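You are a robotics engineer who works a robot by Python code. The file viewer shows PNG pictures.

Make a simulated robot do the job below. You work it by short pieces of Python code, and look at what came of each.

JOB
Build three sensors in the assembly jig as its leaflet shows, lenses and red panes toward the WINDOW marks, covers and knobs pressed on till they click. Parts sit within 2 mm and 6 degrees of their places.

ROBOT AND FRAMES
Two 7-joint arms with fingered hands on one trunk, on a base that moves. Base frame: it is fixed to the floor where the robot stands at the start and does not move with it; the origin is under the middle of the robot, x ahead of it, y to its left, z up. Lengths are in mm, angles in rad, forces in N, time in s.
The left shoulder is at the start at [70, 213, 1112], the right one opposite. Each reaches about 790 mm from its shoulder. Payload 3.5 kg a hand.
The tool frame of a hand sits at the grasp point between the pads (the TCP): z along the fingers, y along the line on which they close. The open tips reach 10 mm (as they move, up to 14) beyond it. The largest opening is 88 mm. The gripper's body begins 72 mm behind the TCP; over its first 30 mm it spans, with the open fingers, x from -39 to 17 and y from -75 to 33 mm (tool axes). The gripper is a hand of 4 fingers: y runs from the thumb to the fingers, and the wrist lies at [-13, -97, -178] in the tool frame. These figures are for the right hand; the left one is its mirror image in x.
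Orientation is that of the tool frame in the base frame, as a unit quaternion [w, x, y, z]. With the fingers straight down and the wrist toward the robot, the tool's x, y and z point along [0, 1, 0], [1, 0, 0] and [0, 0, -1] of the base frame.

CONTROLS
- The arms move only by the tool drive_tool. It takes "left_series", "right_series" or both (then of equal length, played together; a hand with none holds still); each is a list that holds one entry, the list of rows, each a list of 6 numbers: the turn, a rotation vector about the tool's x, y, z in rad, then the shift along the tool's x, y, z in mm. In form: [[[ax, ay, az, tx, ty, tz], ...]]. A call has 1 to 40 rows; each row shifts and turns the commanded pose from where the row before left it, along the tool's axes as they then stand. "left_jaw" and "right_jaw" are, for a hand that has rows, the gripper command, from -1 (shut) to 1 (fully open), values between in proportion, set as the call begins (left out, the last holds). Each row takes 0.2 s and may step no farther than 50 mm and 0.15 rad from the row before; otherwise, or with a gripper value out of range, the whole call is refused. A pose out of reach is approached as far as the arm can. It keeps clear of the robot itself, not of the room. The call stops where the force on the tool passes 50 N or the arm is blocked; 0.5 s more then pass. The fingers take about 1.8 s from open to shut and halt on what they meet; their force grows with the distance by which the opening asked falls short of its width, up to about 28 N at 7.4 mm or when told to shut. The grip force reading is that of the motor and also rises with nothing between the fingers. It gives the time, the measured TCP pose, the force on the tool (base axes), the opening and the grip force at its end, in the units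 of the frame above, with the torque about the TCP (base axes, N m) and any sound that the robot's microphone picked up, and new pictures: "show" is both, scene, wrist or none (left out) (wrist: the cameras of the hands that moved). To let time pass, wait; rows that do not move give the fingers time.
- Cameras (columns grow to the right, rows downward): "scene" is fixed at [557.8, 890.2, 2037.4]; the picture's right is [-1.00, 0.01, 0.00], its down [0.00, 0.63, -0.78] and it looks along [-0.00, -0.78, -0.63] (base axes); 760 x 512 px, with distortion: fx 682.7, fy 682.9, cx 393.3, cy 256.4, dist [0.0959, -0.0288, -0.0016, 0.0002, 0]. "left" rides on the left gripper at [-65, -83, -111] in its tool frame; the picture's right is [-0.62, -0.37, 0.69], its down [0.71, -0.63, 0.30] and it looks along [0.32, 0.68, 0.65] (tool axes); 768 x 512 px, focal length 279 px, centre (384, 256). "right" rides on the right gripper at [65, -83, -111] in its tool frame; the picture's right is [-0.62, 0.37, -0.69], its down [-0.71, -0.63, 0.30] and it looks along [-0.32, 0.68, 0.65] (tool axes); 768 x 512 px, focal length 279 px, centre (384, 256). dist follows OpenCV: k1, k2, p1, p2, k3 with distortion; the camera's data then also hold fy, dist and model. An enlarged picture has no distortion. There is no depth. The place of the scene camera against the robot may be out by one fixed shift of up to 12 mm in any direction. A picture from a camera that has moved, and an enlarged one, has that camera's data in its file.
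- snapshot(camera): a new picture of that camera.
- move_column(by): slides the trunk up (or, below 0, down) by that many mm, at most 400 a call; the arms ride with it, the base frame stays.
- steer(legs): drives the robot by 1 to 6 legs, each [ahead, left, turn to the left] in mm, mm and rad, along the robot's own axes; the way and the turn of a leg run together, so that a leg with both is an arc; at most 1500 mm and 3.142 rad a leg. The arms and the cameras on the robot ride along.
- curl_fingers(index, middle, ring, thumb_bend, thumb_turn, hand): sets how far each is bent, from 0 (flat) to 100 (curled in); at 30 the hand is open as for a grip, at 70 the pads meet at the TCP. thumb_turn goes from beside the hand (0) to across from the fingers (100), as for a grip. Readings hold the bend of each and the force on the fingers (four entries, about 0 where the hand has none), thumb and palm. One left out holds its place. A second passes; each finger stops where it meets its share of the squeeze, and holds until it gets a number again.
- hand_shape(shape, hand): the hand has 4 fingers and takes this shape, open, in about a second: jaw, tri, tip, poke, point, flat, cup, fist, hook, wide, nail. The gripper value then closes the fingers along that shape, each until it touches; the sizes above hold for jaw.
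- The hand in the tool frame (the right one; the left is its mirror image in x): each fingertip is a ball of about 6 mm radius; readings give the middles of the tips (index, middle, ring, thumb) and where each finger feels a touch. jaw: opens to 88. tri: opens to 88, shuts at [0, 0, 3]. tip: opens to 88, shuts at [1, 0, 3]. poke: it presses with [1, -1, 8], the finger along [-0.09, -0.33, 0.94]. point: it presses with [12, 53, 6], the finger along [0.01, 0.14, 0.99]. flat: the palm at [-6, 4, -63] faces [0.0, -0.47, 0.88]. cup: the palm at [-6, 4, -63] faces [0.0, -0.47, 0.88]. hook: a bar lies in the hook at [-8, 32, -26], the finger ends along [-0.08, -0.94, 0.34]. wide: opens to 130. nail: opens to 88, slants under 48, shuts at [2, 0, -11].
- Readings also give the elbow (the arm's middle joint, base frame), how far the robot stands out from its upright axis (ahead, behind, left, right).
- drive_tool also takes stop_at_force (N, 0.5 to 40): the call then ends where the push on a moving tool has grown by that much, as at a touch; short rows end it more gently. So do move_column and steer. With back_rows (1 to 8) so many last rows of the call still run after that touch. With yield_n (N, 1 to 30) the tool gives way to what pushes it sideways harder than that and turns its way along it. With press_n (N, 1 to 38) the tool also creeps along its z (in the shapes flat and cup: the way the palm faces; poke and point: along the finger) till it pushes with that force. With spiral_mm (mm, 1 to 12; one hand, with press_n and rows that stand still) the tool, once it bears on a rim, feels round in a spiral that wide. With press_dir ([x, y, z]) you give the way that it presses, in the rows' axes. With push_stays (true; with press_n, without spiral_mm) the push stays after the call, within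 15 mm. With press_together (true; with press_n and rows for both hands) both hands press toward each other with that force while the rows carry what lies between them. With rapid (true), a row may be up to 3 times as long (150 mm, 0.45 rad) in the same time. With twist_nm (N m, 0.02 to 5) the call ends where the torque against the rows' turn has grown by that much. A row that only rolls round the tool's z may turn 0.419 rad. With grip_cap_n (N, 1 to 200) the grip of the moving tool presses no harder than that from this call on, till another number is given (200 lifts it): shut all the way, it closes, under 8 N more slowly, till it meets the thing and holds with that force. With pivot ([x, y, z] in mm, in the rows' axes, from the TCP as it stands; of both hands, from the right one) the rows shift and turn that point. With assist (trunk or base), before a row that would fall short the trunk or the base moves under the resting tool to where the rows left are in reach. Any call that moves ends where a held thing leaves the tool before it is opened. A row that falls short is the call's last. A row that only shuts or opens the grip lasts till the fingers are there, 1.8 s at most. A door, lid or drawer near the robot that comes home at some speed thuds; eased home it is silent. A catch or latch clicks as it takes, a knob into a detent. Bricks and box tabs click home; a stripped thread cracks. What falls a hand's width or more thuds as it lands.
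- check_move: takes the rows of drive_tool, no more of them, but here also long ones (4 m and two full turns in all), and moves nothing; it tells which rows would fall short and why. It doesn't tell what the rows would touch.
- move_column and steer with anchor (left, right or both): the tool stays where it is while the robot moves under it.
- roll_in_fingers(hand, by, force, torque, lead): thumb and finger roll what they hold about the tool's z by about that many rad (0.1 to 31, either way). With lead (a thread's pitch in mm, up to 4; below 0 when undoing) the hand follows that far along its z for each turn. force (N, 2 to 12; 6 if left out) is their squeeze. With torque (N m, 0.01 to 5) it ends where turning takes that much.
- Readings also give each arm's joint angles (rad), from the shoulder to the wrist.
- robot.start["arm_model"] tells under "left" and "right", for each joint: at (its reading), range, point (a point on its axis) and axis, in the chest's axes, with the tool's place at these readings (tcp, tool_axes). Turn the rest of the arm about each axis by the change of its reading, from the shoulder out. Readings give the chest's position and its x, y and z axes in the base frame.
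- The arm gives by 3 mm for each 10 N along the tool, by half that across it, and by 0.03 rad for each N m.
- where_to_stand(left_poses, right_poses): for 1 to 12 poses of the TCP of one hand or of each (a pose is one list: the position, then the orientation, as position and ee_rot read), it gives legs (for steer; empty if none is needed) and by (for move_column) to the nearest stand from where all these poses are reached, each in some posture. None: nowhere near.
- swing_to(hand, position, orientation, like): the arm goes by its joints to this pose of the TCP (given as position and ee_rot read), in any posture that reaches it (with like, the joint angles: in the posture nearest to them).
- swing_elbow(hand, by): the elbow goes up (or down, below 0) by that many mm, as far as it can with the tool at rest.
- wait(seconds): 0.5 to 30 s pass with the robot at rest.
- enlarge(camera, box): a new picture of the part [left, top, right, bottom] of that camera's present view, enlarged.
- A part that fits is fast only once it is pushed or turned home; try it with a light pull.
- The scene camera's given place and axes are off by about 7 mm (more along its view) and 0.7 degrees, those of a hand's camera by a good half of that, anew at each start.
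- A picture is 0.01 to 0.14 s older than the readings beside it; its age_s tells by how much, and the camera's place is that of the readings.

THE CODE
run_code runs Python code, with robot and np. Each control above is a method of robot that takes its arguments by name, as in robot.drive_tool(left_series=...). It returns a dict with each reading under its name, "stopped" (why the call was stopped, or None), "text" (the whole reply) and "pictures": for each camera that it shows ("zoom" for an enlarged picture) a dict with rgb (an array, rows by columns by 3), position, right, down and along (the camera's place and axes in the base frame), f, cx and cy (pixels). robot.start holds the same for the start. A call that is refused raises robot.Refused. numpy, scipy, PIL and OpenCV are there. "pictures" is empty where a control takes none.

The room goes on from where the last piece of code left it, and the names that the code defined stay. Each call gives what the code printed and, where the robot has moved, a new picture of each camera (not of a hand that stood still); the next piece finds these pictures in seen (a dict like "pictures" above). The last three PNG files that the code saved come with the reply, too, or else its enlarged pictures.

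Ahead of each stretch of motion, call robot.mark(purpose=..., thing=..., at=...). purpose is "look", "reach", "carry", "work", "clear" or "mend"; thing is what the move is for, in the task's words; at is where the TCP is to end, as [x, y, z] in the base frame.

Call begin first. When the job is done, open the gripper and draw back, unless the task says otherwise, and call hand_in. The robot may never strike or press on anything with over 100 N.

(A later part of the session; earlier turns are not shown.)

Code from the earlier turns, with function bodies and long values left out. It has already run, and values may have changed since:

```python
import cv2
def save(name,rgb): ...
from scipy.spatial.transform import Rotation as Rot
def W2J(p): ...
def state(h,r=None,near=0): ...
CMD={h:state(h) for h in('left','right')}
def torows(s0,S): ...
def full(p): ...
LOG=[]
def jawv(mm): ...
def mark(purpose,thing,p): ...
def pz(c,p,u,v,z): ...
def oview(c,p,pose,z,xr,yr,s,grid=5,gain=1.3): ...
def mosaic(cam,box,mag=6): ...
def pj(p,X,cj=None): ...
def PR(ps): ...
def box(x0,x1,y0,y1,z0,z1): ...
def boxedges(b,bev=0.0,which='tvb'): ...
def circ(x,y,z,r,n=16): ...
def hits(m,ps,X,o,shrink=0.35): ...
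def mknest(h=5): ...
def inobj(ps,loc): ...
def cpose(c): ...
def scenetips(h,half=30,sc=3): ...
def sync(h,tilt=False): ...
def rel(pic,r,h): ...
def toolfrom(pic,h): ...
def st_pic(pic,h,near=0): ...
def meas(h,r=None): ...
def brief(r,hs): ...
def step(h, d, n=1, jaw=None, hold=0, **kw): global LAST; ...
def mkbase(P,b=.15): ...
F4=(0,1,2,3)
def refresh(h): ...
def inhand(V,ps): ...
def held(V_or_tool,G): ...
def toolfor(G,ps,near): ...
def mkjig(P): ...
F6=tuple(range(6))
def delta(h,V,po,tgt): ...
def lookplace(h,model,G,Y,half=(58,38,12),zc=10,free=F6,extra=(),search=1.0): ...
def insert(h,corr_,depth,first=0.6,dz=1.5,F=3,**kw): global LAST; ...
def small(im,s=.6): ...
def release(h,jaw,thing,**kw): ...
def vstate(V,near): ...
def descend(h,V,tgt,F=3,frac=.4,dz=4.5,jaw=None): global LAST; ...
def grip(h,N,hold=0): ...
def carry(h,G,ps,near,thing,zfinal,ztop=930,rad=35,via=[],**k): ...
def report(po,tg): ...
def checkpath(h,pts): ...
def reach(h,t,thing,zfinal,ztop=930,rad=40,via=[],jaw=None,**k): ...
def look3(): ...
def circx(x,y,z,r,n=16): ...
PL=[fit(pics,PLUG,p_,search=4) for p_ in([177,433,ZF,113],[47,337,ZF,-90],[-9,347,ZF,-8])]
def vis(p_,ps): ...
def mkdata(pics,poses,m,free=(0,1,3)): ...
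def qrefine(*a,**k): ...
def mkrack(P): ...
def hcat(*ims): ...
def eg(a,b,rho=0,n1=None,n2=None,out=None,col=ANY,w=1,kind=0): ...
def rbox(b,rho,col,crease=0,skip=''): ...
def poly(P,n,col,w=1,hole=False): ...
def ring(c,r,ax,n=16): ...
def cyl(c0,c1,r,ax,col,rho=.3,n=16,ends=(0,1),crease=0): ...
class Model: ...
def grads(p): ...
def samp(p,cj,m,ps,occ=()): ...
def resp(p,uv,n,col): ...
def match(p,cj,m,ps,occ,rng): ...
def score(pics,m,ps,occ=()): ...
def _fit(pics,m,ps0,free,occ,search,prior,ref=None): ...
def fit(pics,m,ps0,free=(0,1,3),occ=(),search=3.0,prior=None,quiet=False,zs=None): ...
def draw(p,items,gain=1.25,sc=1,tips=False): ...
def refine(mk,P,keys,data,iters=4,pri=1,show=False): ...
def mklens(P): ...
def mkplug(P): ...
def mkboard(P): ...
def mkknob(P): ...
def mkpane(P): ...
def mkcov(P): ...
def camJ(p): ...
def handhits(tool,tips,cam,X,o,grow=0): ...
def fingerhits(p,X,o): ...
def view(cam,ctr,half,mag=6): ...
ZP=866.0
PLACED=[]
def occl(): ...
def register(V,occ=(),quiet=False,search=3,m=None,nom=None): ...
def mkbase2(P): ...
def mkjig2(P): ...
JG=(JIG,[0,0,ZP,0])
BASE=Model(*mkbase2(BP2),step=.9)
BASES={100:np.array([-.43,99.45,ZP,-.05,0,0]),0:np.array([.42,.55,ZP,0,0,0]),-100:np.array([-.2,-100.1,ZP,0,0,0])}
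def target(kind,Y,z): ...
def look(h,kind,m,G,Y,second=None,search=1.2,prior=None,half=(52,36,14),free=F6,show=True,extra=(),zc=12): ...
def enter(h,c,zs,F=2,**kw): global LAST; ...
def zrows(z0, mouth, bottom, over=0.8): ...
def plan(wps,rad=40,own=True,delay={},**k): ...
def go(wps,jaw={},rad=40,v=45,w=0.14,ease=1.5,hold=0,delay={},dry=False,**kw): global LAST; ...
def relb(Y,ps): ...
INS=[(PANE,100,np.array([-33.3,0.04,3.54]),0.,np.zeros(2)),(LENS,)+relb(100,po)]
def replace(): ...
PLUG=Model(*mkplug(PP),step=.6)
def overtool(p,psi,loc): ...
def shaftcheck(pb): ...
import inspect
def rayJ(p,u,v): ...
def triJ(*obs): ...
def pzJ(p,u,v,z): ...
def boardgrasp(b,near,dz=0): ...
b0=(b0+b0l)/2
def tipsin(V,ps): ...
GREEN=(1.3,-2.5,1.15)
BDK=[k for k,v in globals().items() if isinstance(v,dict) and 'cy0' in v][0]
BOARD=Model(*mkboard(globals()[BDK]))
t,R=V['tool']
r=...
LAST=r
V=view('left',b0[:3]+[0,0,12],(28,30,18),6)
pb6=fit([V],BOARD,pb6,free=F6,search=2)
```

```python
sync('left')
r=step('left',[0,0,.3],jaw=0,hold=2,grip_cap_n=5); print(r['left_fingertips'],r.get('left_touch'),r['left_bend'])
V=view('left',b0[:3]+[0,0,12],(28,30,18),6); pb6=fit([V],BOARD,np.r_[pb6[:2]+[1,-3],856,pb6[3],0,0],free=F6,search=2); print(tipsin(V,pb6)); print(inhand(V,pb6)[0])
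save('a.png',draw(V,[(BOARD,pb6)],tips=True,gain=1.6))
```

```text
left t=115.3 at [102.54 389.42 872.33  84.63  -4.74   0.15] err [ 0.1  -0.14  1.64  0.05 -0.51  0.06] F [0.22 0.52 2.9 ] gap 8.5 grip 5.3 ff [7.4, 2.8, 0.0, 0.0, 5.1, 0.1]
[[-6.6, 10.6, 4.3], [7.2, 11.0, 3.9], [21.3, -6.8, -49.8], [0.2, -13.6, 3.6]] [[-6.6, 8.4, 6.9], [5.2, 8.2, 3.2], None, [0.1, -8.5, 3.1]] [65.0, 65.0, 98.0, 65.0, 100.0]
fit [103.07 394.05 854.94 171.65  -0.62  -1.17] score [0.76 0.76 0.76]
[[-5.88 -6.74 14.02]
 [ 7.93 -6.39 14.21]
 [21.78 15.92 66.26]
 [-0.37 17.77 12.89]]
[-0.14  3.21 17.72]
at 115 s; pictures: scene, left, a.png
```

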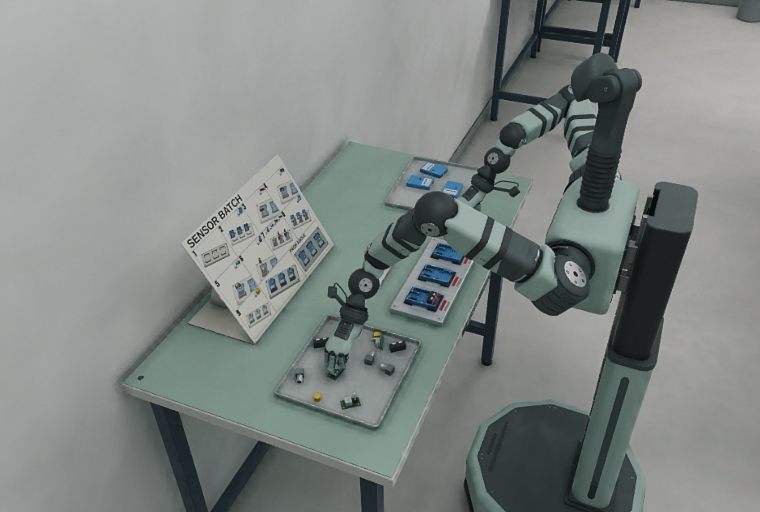

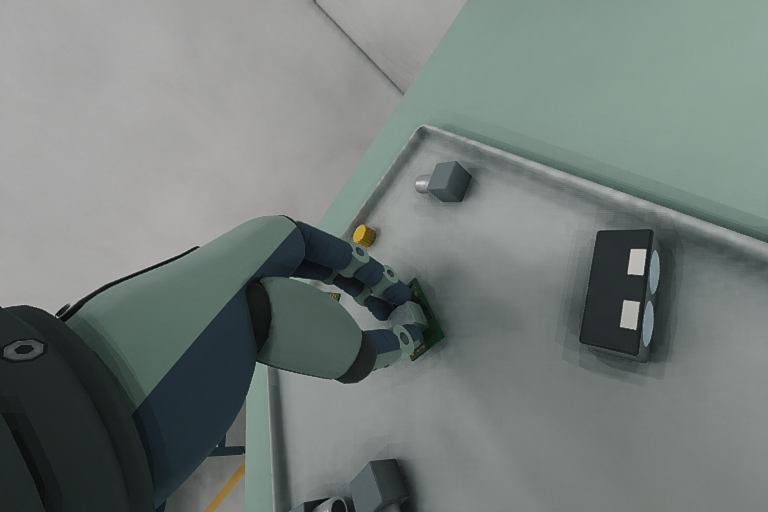

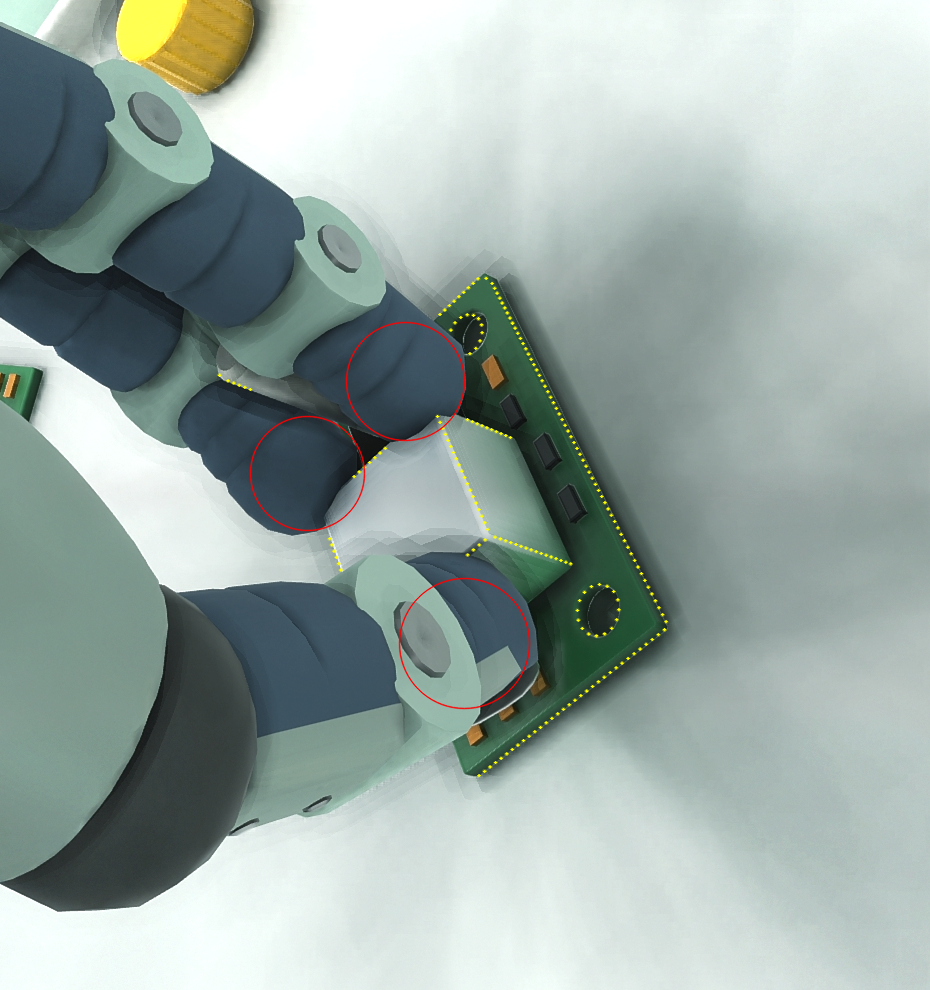

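```python
G=inhand(V,pb6)
mark('carry','circuit board',boardgrasp(target('board',100,8),-90))
r=step('left',[0,0,10],n=4,hold=2); print(r['left_fingertips'],r.get('left_touch'),r['left_bend'])
V=view('left',b0[:3]+[0,0,22],(28,30,18),6); pb6=fit([V],BOARD,held(V,G),free=F6,search=2); print(tipsin(V,pb6)); print(inhand(V,pb6)[0])
save('a.png',draw(V,[(BOARD,pb6)],tips=True,gain=1.6))
```

```text
left t=116.7 at [102.64 390.11 880.54  84.63  -4.61   0.17] err [ 0.2   0.56 -0.16  0.05 -0.37  0.08] F [-0.08  0.18 -0.3 ] gap 9.0 grip 4.9 ff [4.0, 2.7, 0.0, 0.0, 5.7, 0.0]
[[-6.6, 10.6, 4.3], [7.2, 11.0, 3.9], [20.7, -4.5, -53.2], [0.2, -13.6, 3.6]] [[-7.1, 5.9, 4.2], [5.6, 7.9, 4.3], None, [0.1, -8.4, 3.3]] [66.0, 65.0, 100.0, 65.0, 100.0]
fit [104.08 394.05 863.44 170.44   0.23   1.83] score [0.83 0.83 0.83]
[[-5.45 -7.2  13.52]
 [ 8.32 -6.55 14.42]
 [18.37 14.63 70.4 ]
 [-0.39 17.41 12.35]]
[-1.11  2.66 17.37]
at 117 s; pictures: scene, left, a.png
```

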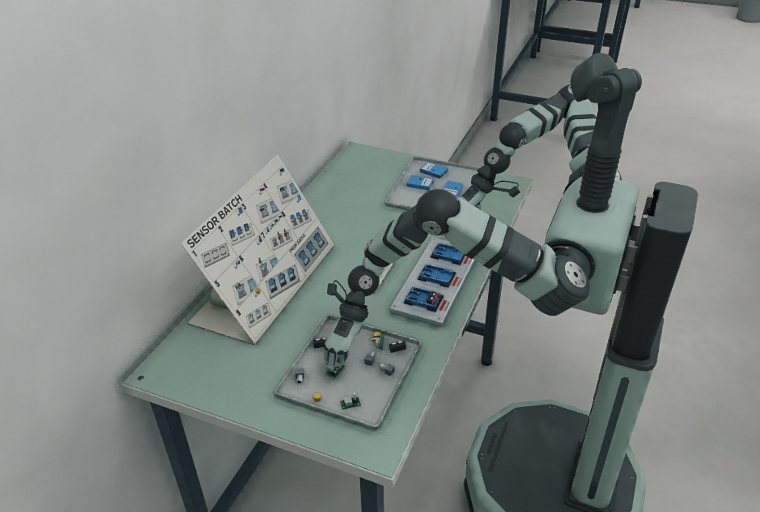

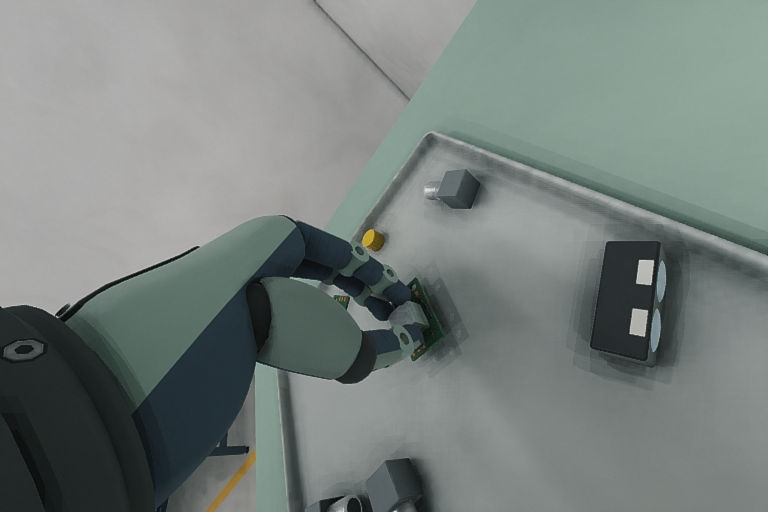

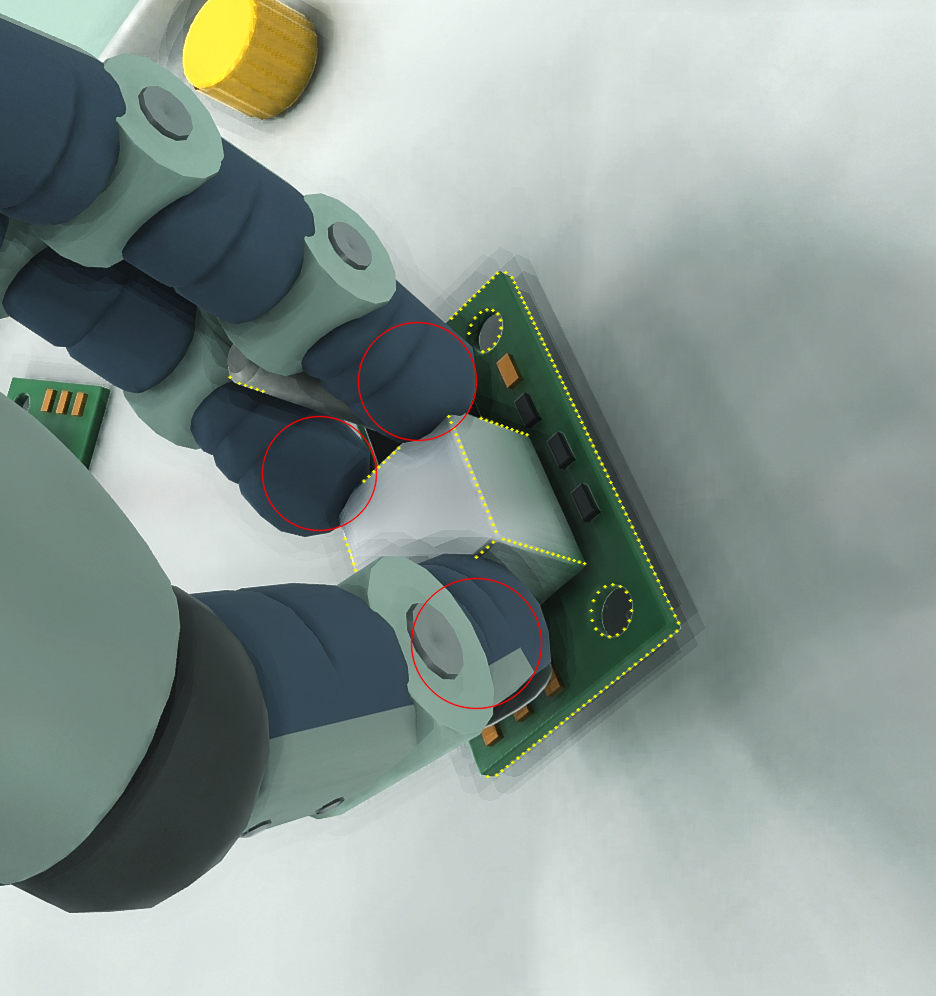

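```python
G=inhand(V,pb6)
tg=target('board',100,20); tg[0]+=.5
carry('left',G,tg,-90,'circuit board',ZP+7.5,ztop=922,rad=30)
print(LAST['left_fingertips'],LAST.get('left_touch'))
V,po,off,pics=look('left','board',BOARD,G,100,'right',search=2,zc=16,half=(52,36,18))
```

```text
left t=122.0 at [  0.74 103.62 901.5  -86.14  -4.96   1.94] err [-2.93 -0.92 -1.61 -0.26  0.   -0.03] F [-0.1 -0.8  0. ] gap 4.9 grip 5.0 ff [0.9, 3.5, 0.1, 0.1, 2.3, 0.0]
[[-8.3, 5.2, 2.7], [7.2, 11.0, 3.9], [20.9, -4.5, -54.0], [-1.6, -9.1, 2.1]] [[-5.4, 6.7, 10.2], [3.3, 9.9, 10.2], None, [-1.2, -5.4, 5.0]]
  reg left [ 0.61 -2.08  0.13  0.09] [ 0.   -0.07 -0.02 -0.01 -0.06  0.02] score 1.12
  reg right [-0.81  0.86  0.   -0.03] [ 0.01  0.01 -0.02  0.    0.01 -0.01] score 1.08
  base [  0.56 100.45 866.     0.03]
fit [ -1.53  99.64 883.05   0.9    1.09   0.48] score [0.37 0.44 0.37]
   OFF [-4.4  -0.81 17.05] yaw 0.87 tilt [1.09 0.48]
   inhand [-2.83  4.36 18.81] [1.02 0.48 1.23]
at 122 s; pictures: scene, left, a.png
```

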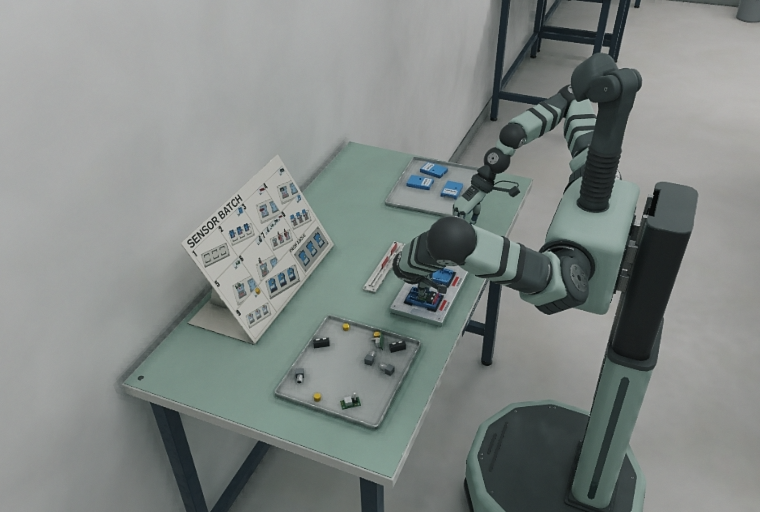

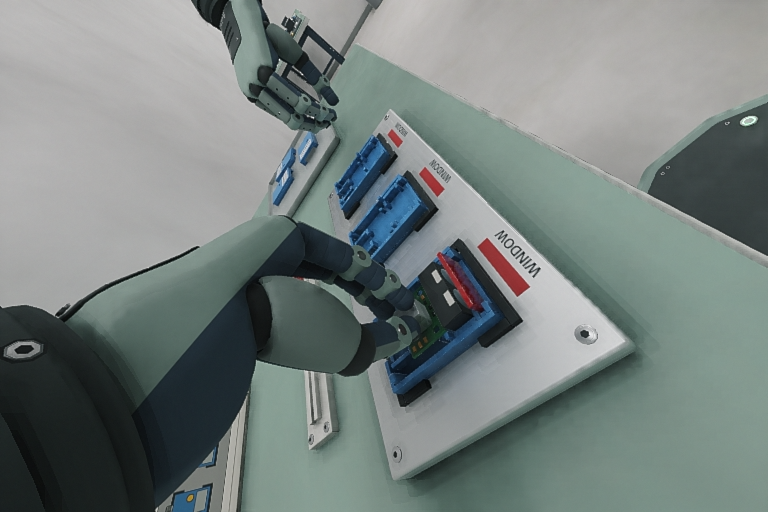

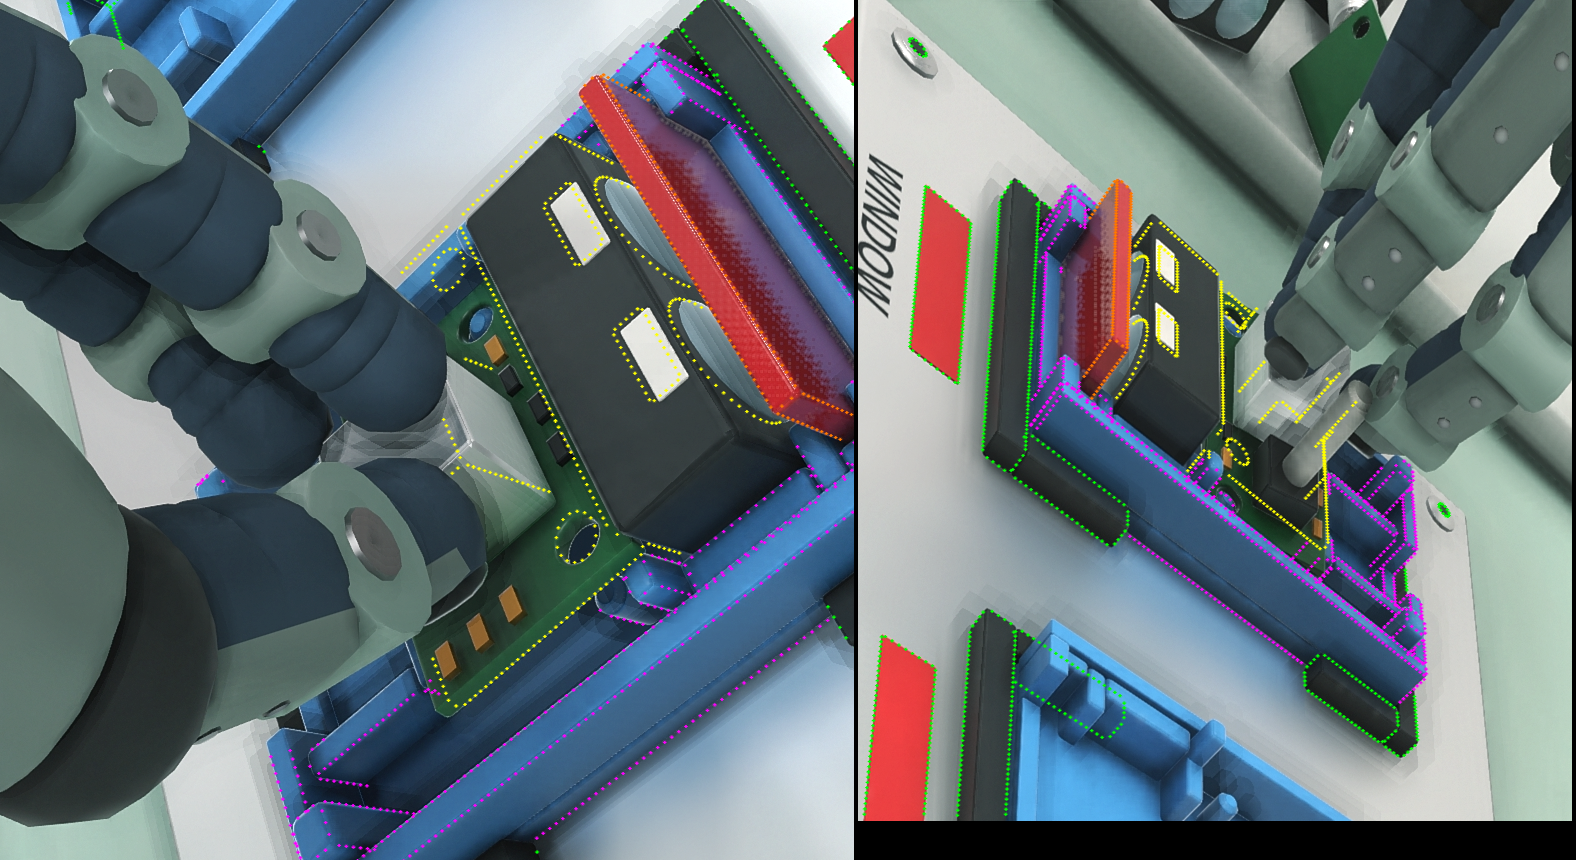

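```python
oo=[JG]+[(BASE,b) for b in BASES.values()]+PLACED
C=[]
for roll in (10,16,22,28):
    for z in (879,882,885):
        for Y in (100,104):
            p=fit(pics,BOARD,[-.5,Y,z,0,roll,0],free=F6,search=2.5,zs=(0,),occ=oo,quiet=True); C.append((score(pics,BOARD,p,oo),p))
C.sort(key=lambda c:-c[0])
for c in C[:5]: print(round(c[0],3),c[1])
po=C[0][1]
def show(pics,items,ctr,R_=400,name='a.png'):
    ims=[]
    for p in pics:
        im=draw(p,items,gain=1.3 if p['cam']!='left' else 1.6); u,v=pj(p,np.array(ctr[:3])+[0,0,6]).astype(int); r_=R_ if p is pics[0] else R_//2
        im=im[max(0,v-r_):v+r_,max(0,u-r_):u+r_]
        if p is not pics[0]: im=cv2.resize(im,None,fx=2,fy=2,interpolation=cv2.INTER_CUBIC)
        ims.append(im)
    save(name,hcat(*ims))
show(pics,[(BOARD,po),(BASE,BASES[100])]+PLACED,po)
print(tipsin(V,po))
for k in ([-12,-21,0],[12,-21,0],[-12,21,0],[12,21,0],[-7.3,-16.5,0],[-7.3,16.5,0]): print(k,inobj(po,k)-BASES[100][:3])
```

```text
0.864 [  0.96 101.01 879.76   5.86  13.27  -7.22]
0.747 [  1.14 101.24 879.69   5.67  12.75  -6.41]
0.584 [  0.64 102.52 878.7    4.41  20.36  -5.59]
0.578 [  1.49 101.09 881.21   1.8   10.88  -1.02]
0.56 [  0.41 100.64 881.41   6.12  11.34  -1.04]
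[[-6.13  4.27 19.69]
 [ 9.02 -2.45 19.13]
 [28.52 29.57 67.86]
 [ 0.97 17.66 15.2 ]]
[-12, -21, 0] [ -8.76 -20.93   7.47]
[12, -21, 0] [ 14.93 -18.5   10.49]
[-12, 21, 0] [-14.13  19.61  17.04]
[12, 21, 0] [ 9.55 22.04 20.06]
[-7.3, -16.5, 0] [ -4.69 -16.11   9.09]
[-7.3, 16.5, 0] [-8.92 15.74 16.61]
at 122 s; pictures: a.png
```

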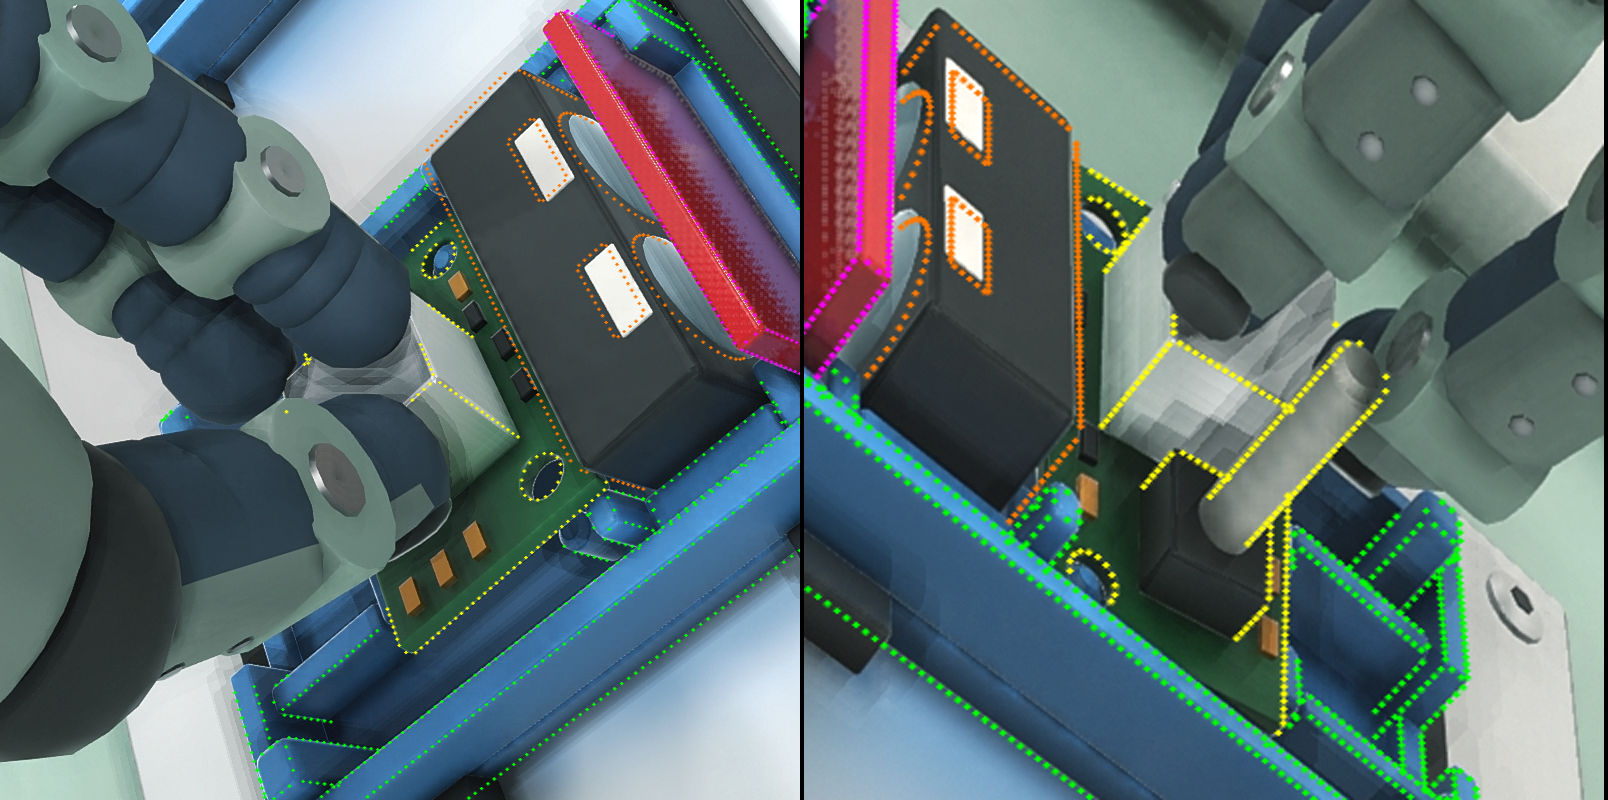

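```python
for wps,r in LOG[-22:]:
    for h in wps:
        c=full(np.array(wps[h][-1],float)); p=W2J(np.array(r[h+'_position'])); print(h,r['time_s'],c[:4],'err',p-c[:3],np.round(r[h+'_joint angles'],3))
print(LAST['text'])
```

```text
right 57.0 [  -1.15 -100.09  874.44  -90.6 ] err [-0.07 -1.64  2.36] [ 2.29 -0.3   0.75  1.85  1.14 -0.64  1.73]
right 58.5 [  -1.15 -100.09  874.44  -90.6 ] err [ 0.15 -1.65  1.96] [ 2.29 -0.3   0.75  1.85  1.14 -0.64  1.73]
right 63.5 [150.  65. 892.   0.] err [ 1.47 -1.11  0.6 ] [ 2.16 -0.3   0.77  1.42  0.78 -0.05  0.19]
left 63.5 [103.8  298.18 893.   -41.19] err [ 0.17 -0.71 -0.4 ] [ 2.43  1.    0.37  1.83  0.38 -0.28 -1.44]
right 66.7 [148.46  65.45 873.83   0.29] err [ 1.61 -1.59  0.87] [ 2.09 -0.27  0.81  1.42  0.82  0.03  0.16]
left 69.3 [103.44 297.9  871.61 -40.42] err [-0.91 -1.67  0.39] [ 2.38  1.    0.37  1.84  0.34 -0.23 -1.45]
right 71.7 [-32.7   98.66 898.47   0.  ] err [ 0.52 -1.51  2.33] [ 2.16 -0.33  1.29  1.93  1.34  0.15  0.67]
left 71.7 [ 20. 295. 925. -45.] err [1.02 1.45 1.9 ] [ 2.88  1.3   0.26  2.13  0.76 -0.25 -1.55]
right 72.7 [-33.59  99.5  894.27   3.6 ] err [0.63 0.35 3.23] [ 2.13 -0.33  1.29  1.97  1.36  0.25  0.69]
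right 73.5 [-33.24  98.27 891.81   3.75] err [-0.14 -1.08  2.49] [ 2.15 -0.34  1.27  1.99  1.32  0.25  0.7 ]
right 77.6 [-33.24  98.82 881.11   3.75] err [1.23 0.02 3.79] [ 2.11 -0.35  1.26  1.97  1.34  0.28  0.69]
right 83.2 [ -30. -160.  925.   55.] err [ 1.57 -1.25 -0.8 ] [ 2.23  1.14  1.01  2.42  0.78 -0.01 -1.25]
left 83.2 [-19.41  99.23 906.98  89.51] err [-1.81 -0.06 -0.68] [ 2.35 -0.24  0.84  1.93  1.22 -0.69  1.71]
left 88.5 [-19.31  99.76 885.58  89.91] err [-0.35 -1.25  4.22] [ 2.3  -0.25  0.82  1.92  1.2  -0.66  1.74]
left 92.5 [ 21.07 394.62 897.   -26.45] err [-0.53  1.87  1.3 ] [ 2.67  1.7   0.67  1.95  1.15 -0.05 -1.71]
left 95.8 [ 21.83 391.1  881.03 -25.6 ] err [-1.39 -1.47  1.77] [ 2.65  1.7   0.63  1.97  1.09 -0.02 -1.69]
left 96.8 [ 21.83 391.1  881.03 -25.6 ] err [-1.39 -1.47  1.77] [ 2.65  1.7   0.63  1.97  1.09 -0.02 -1.69]
left 97.7 [ 28.28 397.7  879.86 -29.12] err [-0.69 -1.78  1.74] [ 2.64  1.65  0.59  1.9   1.04 -0.09 -1.76]
left 99.2 [ 28.28 397.7  879.86 -29.12] err [-0.75 -1.91  1.74] [ 2.64  1.65  0.59  1.9   1.04 -0.09 -1.76]
left 105.4 [  2.03  88.11 915.8   91.79] err [-0.01  0.82 -1.2 ] [ 2.35 -0.27  0.81  1.81  1.23 -0.73  1.66]
left 109.4 [102.45 392.44 881.5   84.43] err [1.09 0.22 1.2 ] [ 2.24  0.21  0.14  1.68  0.98 -0.21  0.99]
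left 112.1 [101.93 389.44 870.16  84.35] err [0.22 0.28 1.84] [ 2.2   0.2   0.15  1.68  0.98 -0.2   1.02]
left 115.3 [102.44 389.56 870.7   84.58] err [0.06 1.16 1.2 ] [ 2.2   0.2   0.15  1.67  0.98 -0.2   1.02]
left 116.7 [102.44 389.56 880.7   84.58] err [-0.05  0.36 -1.3 ] [ 2.23  0.2   0.15  1.68  0.99 -0.21  1.  ]
left 122.0 [  3.67 104.54 903.11 -85.87] err [-4.    0.08 -0.61] [ 2.42  0.58  0.3   2.15 -0.11 -0.34 -1.62]
time_s: 122.0
left_position: [495.6, -386.2, 902.5]
left_ee_rot: [0.046, 0.986, -0.162, 0.01]
left_wrist_force: [-0.4, -0.7, 0.0]
left_ft_torque: [0.04, 0.01, 0.02]
left_finger_gap: 4.9
left_grip_force: 5.0
left_shape: tri
left_bend: [70.0, 65.0, 100.0, 67.0, 100.0]
left_finger forces: [0.9, 3.5, 0.1, 0.1, 2.3, 0.0]
left_fingertips: [[-8.3, 5.2, 2.7], [7.2, 11.0, 3.9], [20.9, -4.5, -54.0], [-1.6, -9.1, 2.1]]
left_touch: [[-5.4, 6.7, 10.2], [3.3, 9.9, 10.2], -, [-1.2, -5.4, 5.0]]
left_joint angles: [2.424, 0.585, 0.302, 2.15, -0.106, -0.337, -1.618]
left_elbow: [462.9, -91.6, 1286.4]
right_position: [368.4, -619.3, 925.5]
right_ee_rot: [0.001, 0.481, 0.877, 0.001]
right_wrist_force: [0.3, 0.3, -0.2]
right_ft_torque: [0.0, 0.0, -0.02]
right_finger_gap: 17.3
right_grip_force: 0.0
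right_shape: tri
right_bend: [64.0, 63.0, 95.0, 62.0, 100.0]
right_finger forces: [0.0, 0.0, 0.1, 0.0, 0.0, 0.0]
right_fingertips: [[6.5, 13.2, 3.1], [-6.3, 13.1, 2.9], [-21.2, -5.4, -47.1], [-0.7, -15.0, 2.2]]
right_joint angles: [2.227, 1.138, 1.009, 2.419, 0.778, -0.012, -1.25]
right_elbow: [80.0, -842.1, 1191.1]
left joints allow a turn about the tool's z of: [1.92, -2.094]
trunk travel left (down, up): [-677.0, 163.0]
robot x, y, heading: [81.7, -327.1, -0.403]
stands out: [444.0, 265.0, 441.0, 539.0]
chest position: [83.8, -332.4, 1114.0]
chest axes: [[0.921, -0.3895, -0.0027], [0.3895, 0.921, 0.0004], [0.0023, -0.0014, 1.0]]
at 122 s; pictures: none, as the robot has not moved
```

```python
def rotabout(po,loc,R,newloc):
    # pose with rotation R whose point loc lies at newloc
    e=Rot.from_matrix(R).as_euler('ZYX',degrees=True); return np.r_[np.array(newloc)-R@np.array(loc,float),e[0],e[2],e[1]]
hole=[-7.32,-16.53,.8]; hp=inobj(po,hole)
Rn=Rot.from_euler('z',-6.5,degrees=True).as_matrix()@PR(po)
pt=rotabout(po,hole,Rn,hp+[0,0,-.8]); print(pt)
for k in ([-12,-21,0],[12,-21,0],[-12,21,0],[12,21,0],[-7.3,-16.5,0],[-7.3,16.5,0]): print(k,inobj(pt,k)-BASES[100][:3])
d=delta('left',V,po,pt); print(d)
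mark('mend','circuit board',state('left',None,-90)+d)
r=step('left',d,n=3,stop_at_force=2.5); print(r['left_fingertips'],r.get('left_touch'))
def look2(h,m,p0,Y,second,search=2,half=(52,36,18),zc=14,starts=[np.zeros(6)],prior=None,R_=400,free=F6):
    V=view(h,[-6,Y,ZP+zc],half,6); oc=occl()+[(m,p0)]; pics=[register(V,oc)]
    if second: pics.append(register(view(second,[-6,Y,ZP+zc],(half[0]+3,half[1]+4,half[2]+2),6),oc))
    oo=[JG]+[(BASE,b) for y,b in BASES.items() if y!=Y]+PLACED
    BASES[Y]=fit(pics,BASE,BASES[Y],free=(0,1,3),occ=oo+[(m,p0)],search=0,quiet=True); print('  base',BASES[Y][:4]); replace()
    oo=[JG]+occl(); C=[]
    for s in starts:
        p=fit(pics,m,full(np.array(p0,float))+s,free=free,search=search,occ=oo,quiet=True,prior=prior); C.append((score(pics,m,p,oo),p))
    sc,p=max(C,key=lambda c:c[0]); print('fit',p,np.round([c[0] for c in C],2))
    show(pics,[(m,p),(BASE,BASES[Y])]+PLACED,p,R_); return V,p,pics
def holes(p,Y):
    for k in ([-7.32,-16.53,0],[-7.32,16.53,0],[12,-21,0],[12,21,0],[-12,21,0]): print(k,PR(BASES[Y]).T@(inobj(p,k)-BASES[Y][:3]))
V,po,pics=look2('left',BOARD,pt,100,'right',starts=[np.zeros(6),[0,0,-2,0,-6,5],[0,0,-5,0,-12,7],[0,0,0,3,0,0]]); holes(po,100)
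```

```text
[  2.84 100.31 878.96  -0.64  13.27  -7.22]
[-12, -21, 0] [ -9.25 -20.45   6.67]
[12, -21, 0] [ 14.56 -20.72   9.69]
[-12, 21, 0] [-10.    20.44  16.24]
[12, 21, 0] [13.81 20.17 19.26]
[-7.3, -16.5, 0] [ -4.67 -16.12   8.29]
[-7.3, 16.5, 0] [-5.26 16.   15.81]
[ 2.42 -0.65 -0.8  -6.5   0.   -0.  ]
left t=123.4 at [  3.5  103.3  901.31 -92.67  -4.86   2.09] err [-2.59 -0.59 -1.   -0.29  0.11  0.11] F [ 1.03 -0.66 -0.1 ] gap 0.3 grip 1.5 ff [0.0, 0.0, 0.0, 0.0, 0.1, 0.1]
STOPPED stopped in row 3 (left hand): the held thing left the tool; the commanded pose is now the measured one
stopped in row 3 (left hand): the held thing left the tool; the commanded pose is now the measured one
[[-7.2, 3.0, 4.4], [6.6, 4.8, 3.3], [21.3, -5.8, -45.7], [-0.3, -5.8, 2.0]] None
  reg left [-0.4  -1.75  1.55 -0.03] [-0.   -0.23 -0.14 -0.02 -0.15  0.11] score 1.23
  reg right [-0.69  0.91 -0.06 -0.04] [ 0.01  0.03 -0.03  0.    0.01 -0.01] score 1.07
  base [  0.55 100.38 866.     0.01]
fit [  2.37 100.74 870.34  -0.12   0.4    1.15] [0.51 0.55 0.95 0.51]
[-7.32, -16.53, 0] [ -5.54 -16.15   4.37]
[-7.32, 16.53, 0] [-5.45 16.91  4.61]
[12, -21, 0] [ 13.77 -20.66   3.95]
[12, 21, 0] [13.87 21.33  4.25]
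[-12, 21, 0] [-10.12  21.39   4.73]
at 123 s; pictures: scene, left, a.png
```

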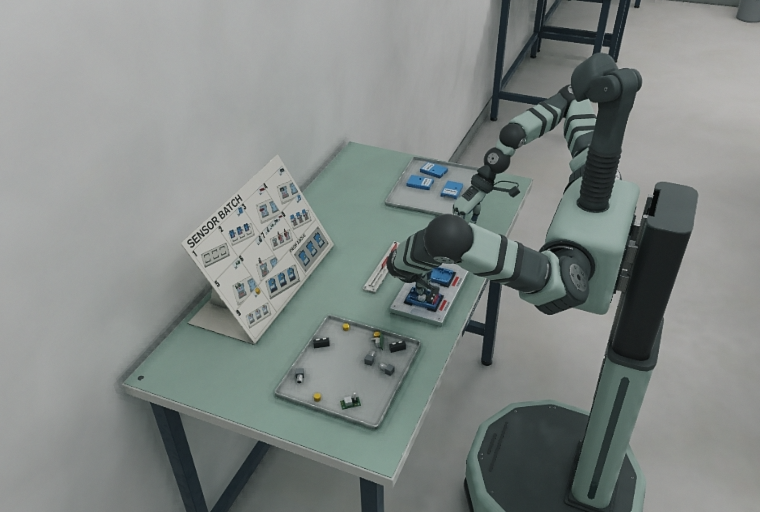

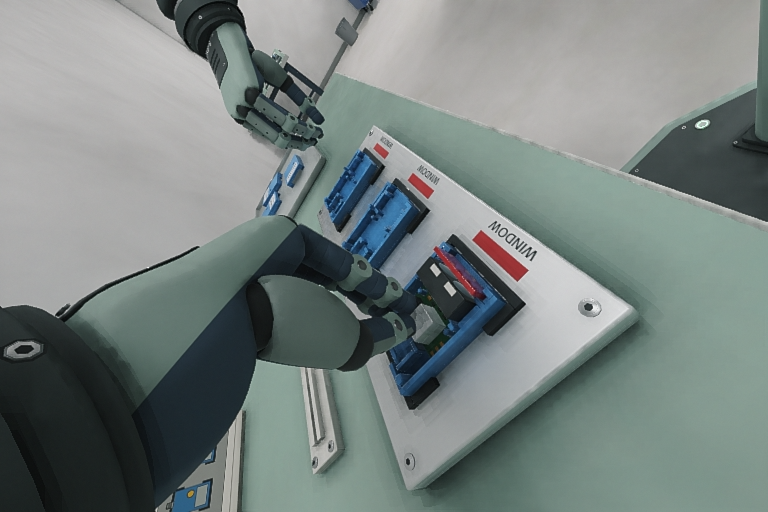

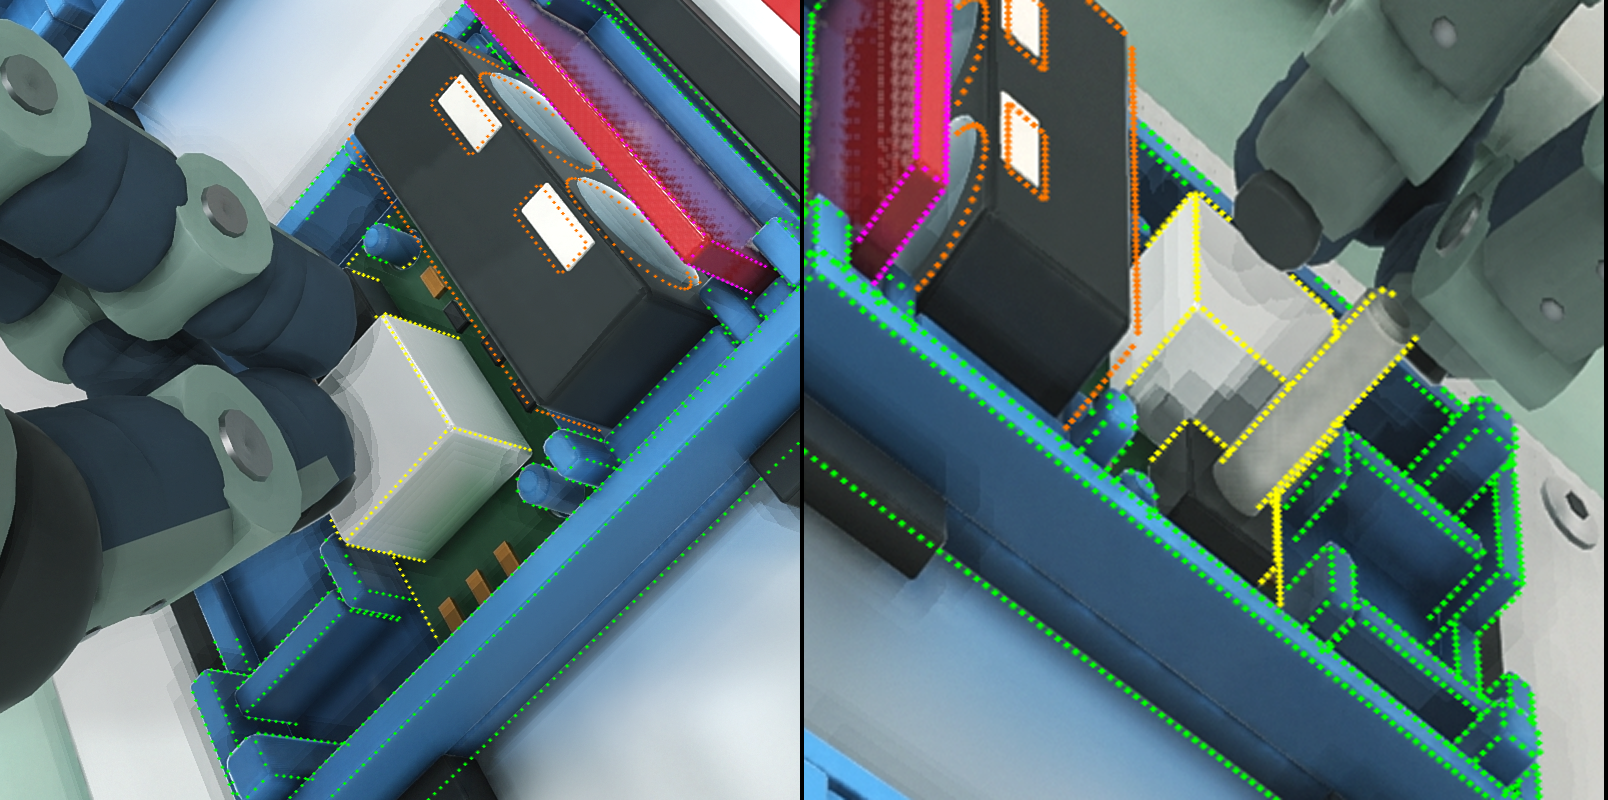

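```python
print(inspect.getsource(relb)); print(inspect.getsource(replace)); print([(type(i),len(i)) for i in INS] if isinstance(INS,list) else INS.keys()); print(INS[0] if isinstance(INS,list) else None)
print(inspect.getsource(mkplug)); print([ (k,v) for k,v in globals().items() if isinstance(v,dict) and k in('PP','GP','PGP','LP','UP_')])
M=mosaic('scene',[180,150,340,345],6); im=M['rgb']; save('a.png',cv2.resize(im,None,fx=1.4,fy=1.4,interpolation=cv2.INTER_CUBIC))
VS=view('scene',[80,370,862],(140,150,15),6)
for i in range(3): PL[i]=fit([VS],PLUG,PL[i],free=(0,1,3),search=3)
```

```text
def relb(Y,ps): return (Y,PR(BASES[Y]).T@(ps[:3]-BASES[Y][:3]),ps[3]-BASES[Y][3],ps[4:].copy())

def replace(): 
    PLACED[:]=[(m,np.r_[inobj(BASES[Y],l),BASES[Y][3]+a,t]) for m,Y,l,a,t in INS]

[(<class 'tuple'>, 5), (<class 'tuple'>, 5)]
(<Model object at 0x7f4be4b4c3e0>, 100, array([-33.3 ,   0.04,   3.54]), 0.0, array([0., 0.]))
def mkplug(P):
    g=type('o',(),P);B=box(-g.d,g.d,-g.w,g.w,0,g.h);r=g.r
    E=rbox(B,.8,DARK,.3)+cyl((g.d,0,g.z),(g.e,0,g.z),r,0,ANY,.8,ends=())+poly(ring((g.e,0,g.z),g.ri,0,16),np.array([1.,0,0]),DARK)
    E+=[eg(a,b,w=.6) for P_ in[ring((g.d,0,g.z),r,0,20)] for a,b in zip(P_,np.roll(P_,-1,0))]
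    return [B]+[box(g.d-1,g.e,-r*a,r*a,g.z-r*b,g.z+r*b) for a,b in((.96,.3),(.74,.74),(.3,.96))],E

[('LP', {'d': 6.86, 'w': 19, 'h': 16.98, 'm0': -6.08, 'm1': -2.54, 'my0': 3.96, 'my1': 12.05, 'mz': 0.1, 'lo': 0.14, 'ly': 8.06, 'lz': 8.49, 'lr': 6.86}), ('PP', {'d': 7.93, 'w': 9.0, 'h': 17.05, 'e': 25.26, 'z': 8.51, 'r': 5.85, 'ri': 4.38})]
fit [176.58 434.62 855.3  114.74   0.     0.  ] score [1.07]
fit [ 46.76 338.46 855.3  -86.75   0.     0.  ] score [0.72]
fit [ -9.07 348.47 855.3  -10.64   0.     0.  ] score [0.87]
at 123 s; pictures: a.png
```

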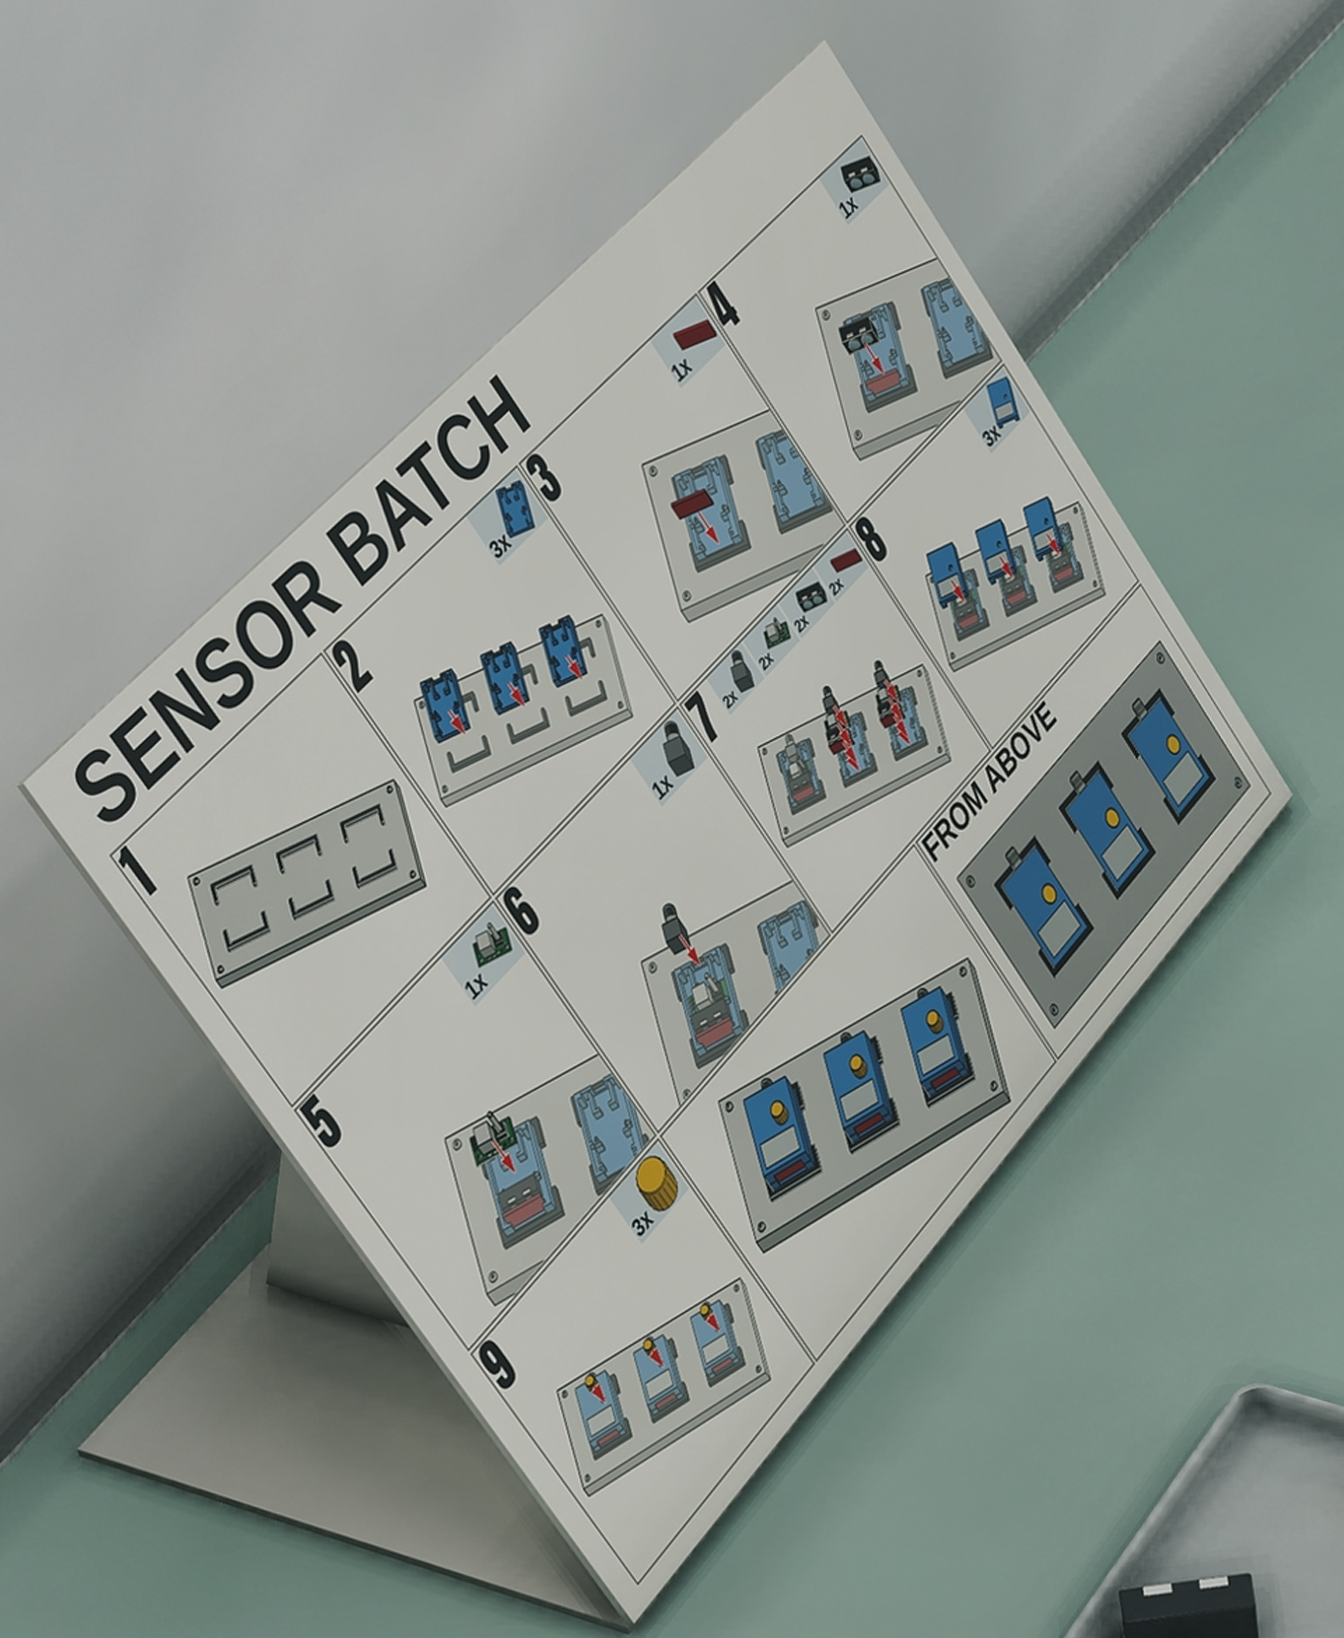

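```python
INS.append((BOARD,)+relb(100,po)); replace()
sync('left',tilt=True); mark('clear','circuit board',CMD['left']+[0,0,20,0,0,0])
step('left',[0,0,20,0,4.86,-2.09],n=2)
GP_T=np.array([1.5,0,15.6])
def sidegrasp(p,loc,near,dz=0,dpsi=-90):
    psi=p[3]+dpsi; psi+=360*round((near-psi)/360); return np.r_[inobj(p,np.array(loc)+[0,0,dz]),psi,0,0]
g=sidegrasp(PL[2],GP_T,-90,13); print(g)
mark('reach','plug',g+[0,0,-13,0,0,0])
LAST=robot.hand_shape(shape='tip',hand='left')
reach('left',g,'plug',g[2]-13,ztop=922,jaw=30)
V=view('left',PL[2][:3]+[5,0,12],(32,28,20),6); pp=fit([V],PLUG,PL[2],free=(0,1,3),search=4); pp6=fit([V],PLUG,pp,free=F4,search=0)
save('a.png',draw(V,[(PLUG,pp)],tips=True,gain=1.5)); print(V['tips']); print(tipsin(V,pp))
```

```text
left t=124.3 at [  3.48 103.4  921.22 -92.64   0.24   0.33] err [-0.01  0.1  -0.09  0.03  0.24  0.33] F [-0.46 -0.73  0.2 ] gap 0.3 grip 4.8 ff [0.0, 0.0, 0.0, 0.1, 0.0, 0.0]
[  -7.59  348.19  883.9  -100.64    0.      0.  ]
left t=127.3 at [  -6.98  349.47  884.03 -100.65   -0.15    0.28] err [ 0.61  1.28  0.13 -0.01 -0.15  0.28] F [ 0.  0. -1.] gap 29.4 grip 0.0 ff [0.0, 0.0, 0.0, 0.1, 0.0, 0.1]
fit [ -8.3  344.8  855.3  -10.12   0.     0.  ] score [0.59]
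fit [ -9.43 346.92 857.74 -10.69   0.     0.  ] score [0.6]
[[  0.4  20.4   2.3]
 [  6.9  -1.8 -39.8]
 [ 21.3  -5.6 -47.3]
 [  0.4 -20.8   2.7]]
[[  0.71 -15.58  26.49]
 [  7.21   6.67  68.56]
 [ 21.61  10.36  76.12]
 [  1.09  25.62  25.98]]
at 127 s; pictures: scene, left, a.png
```

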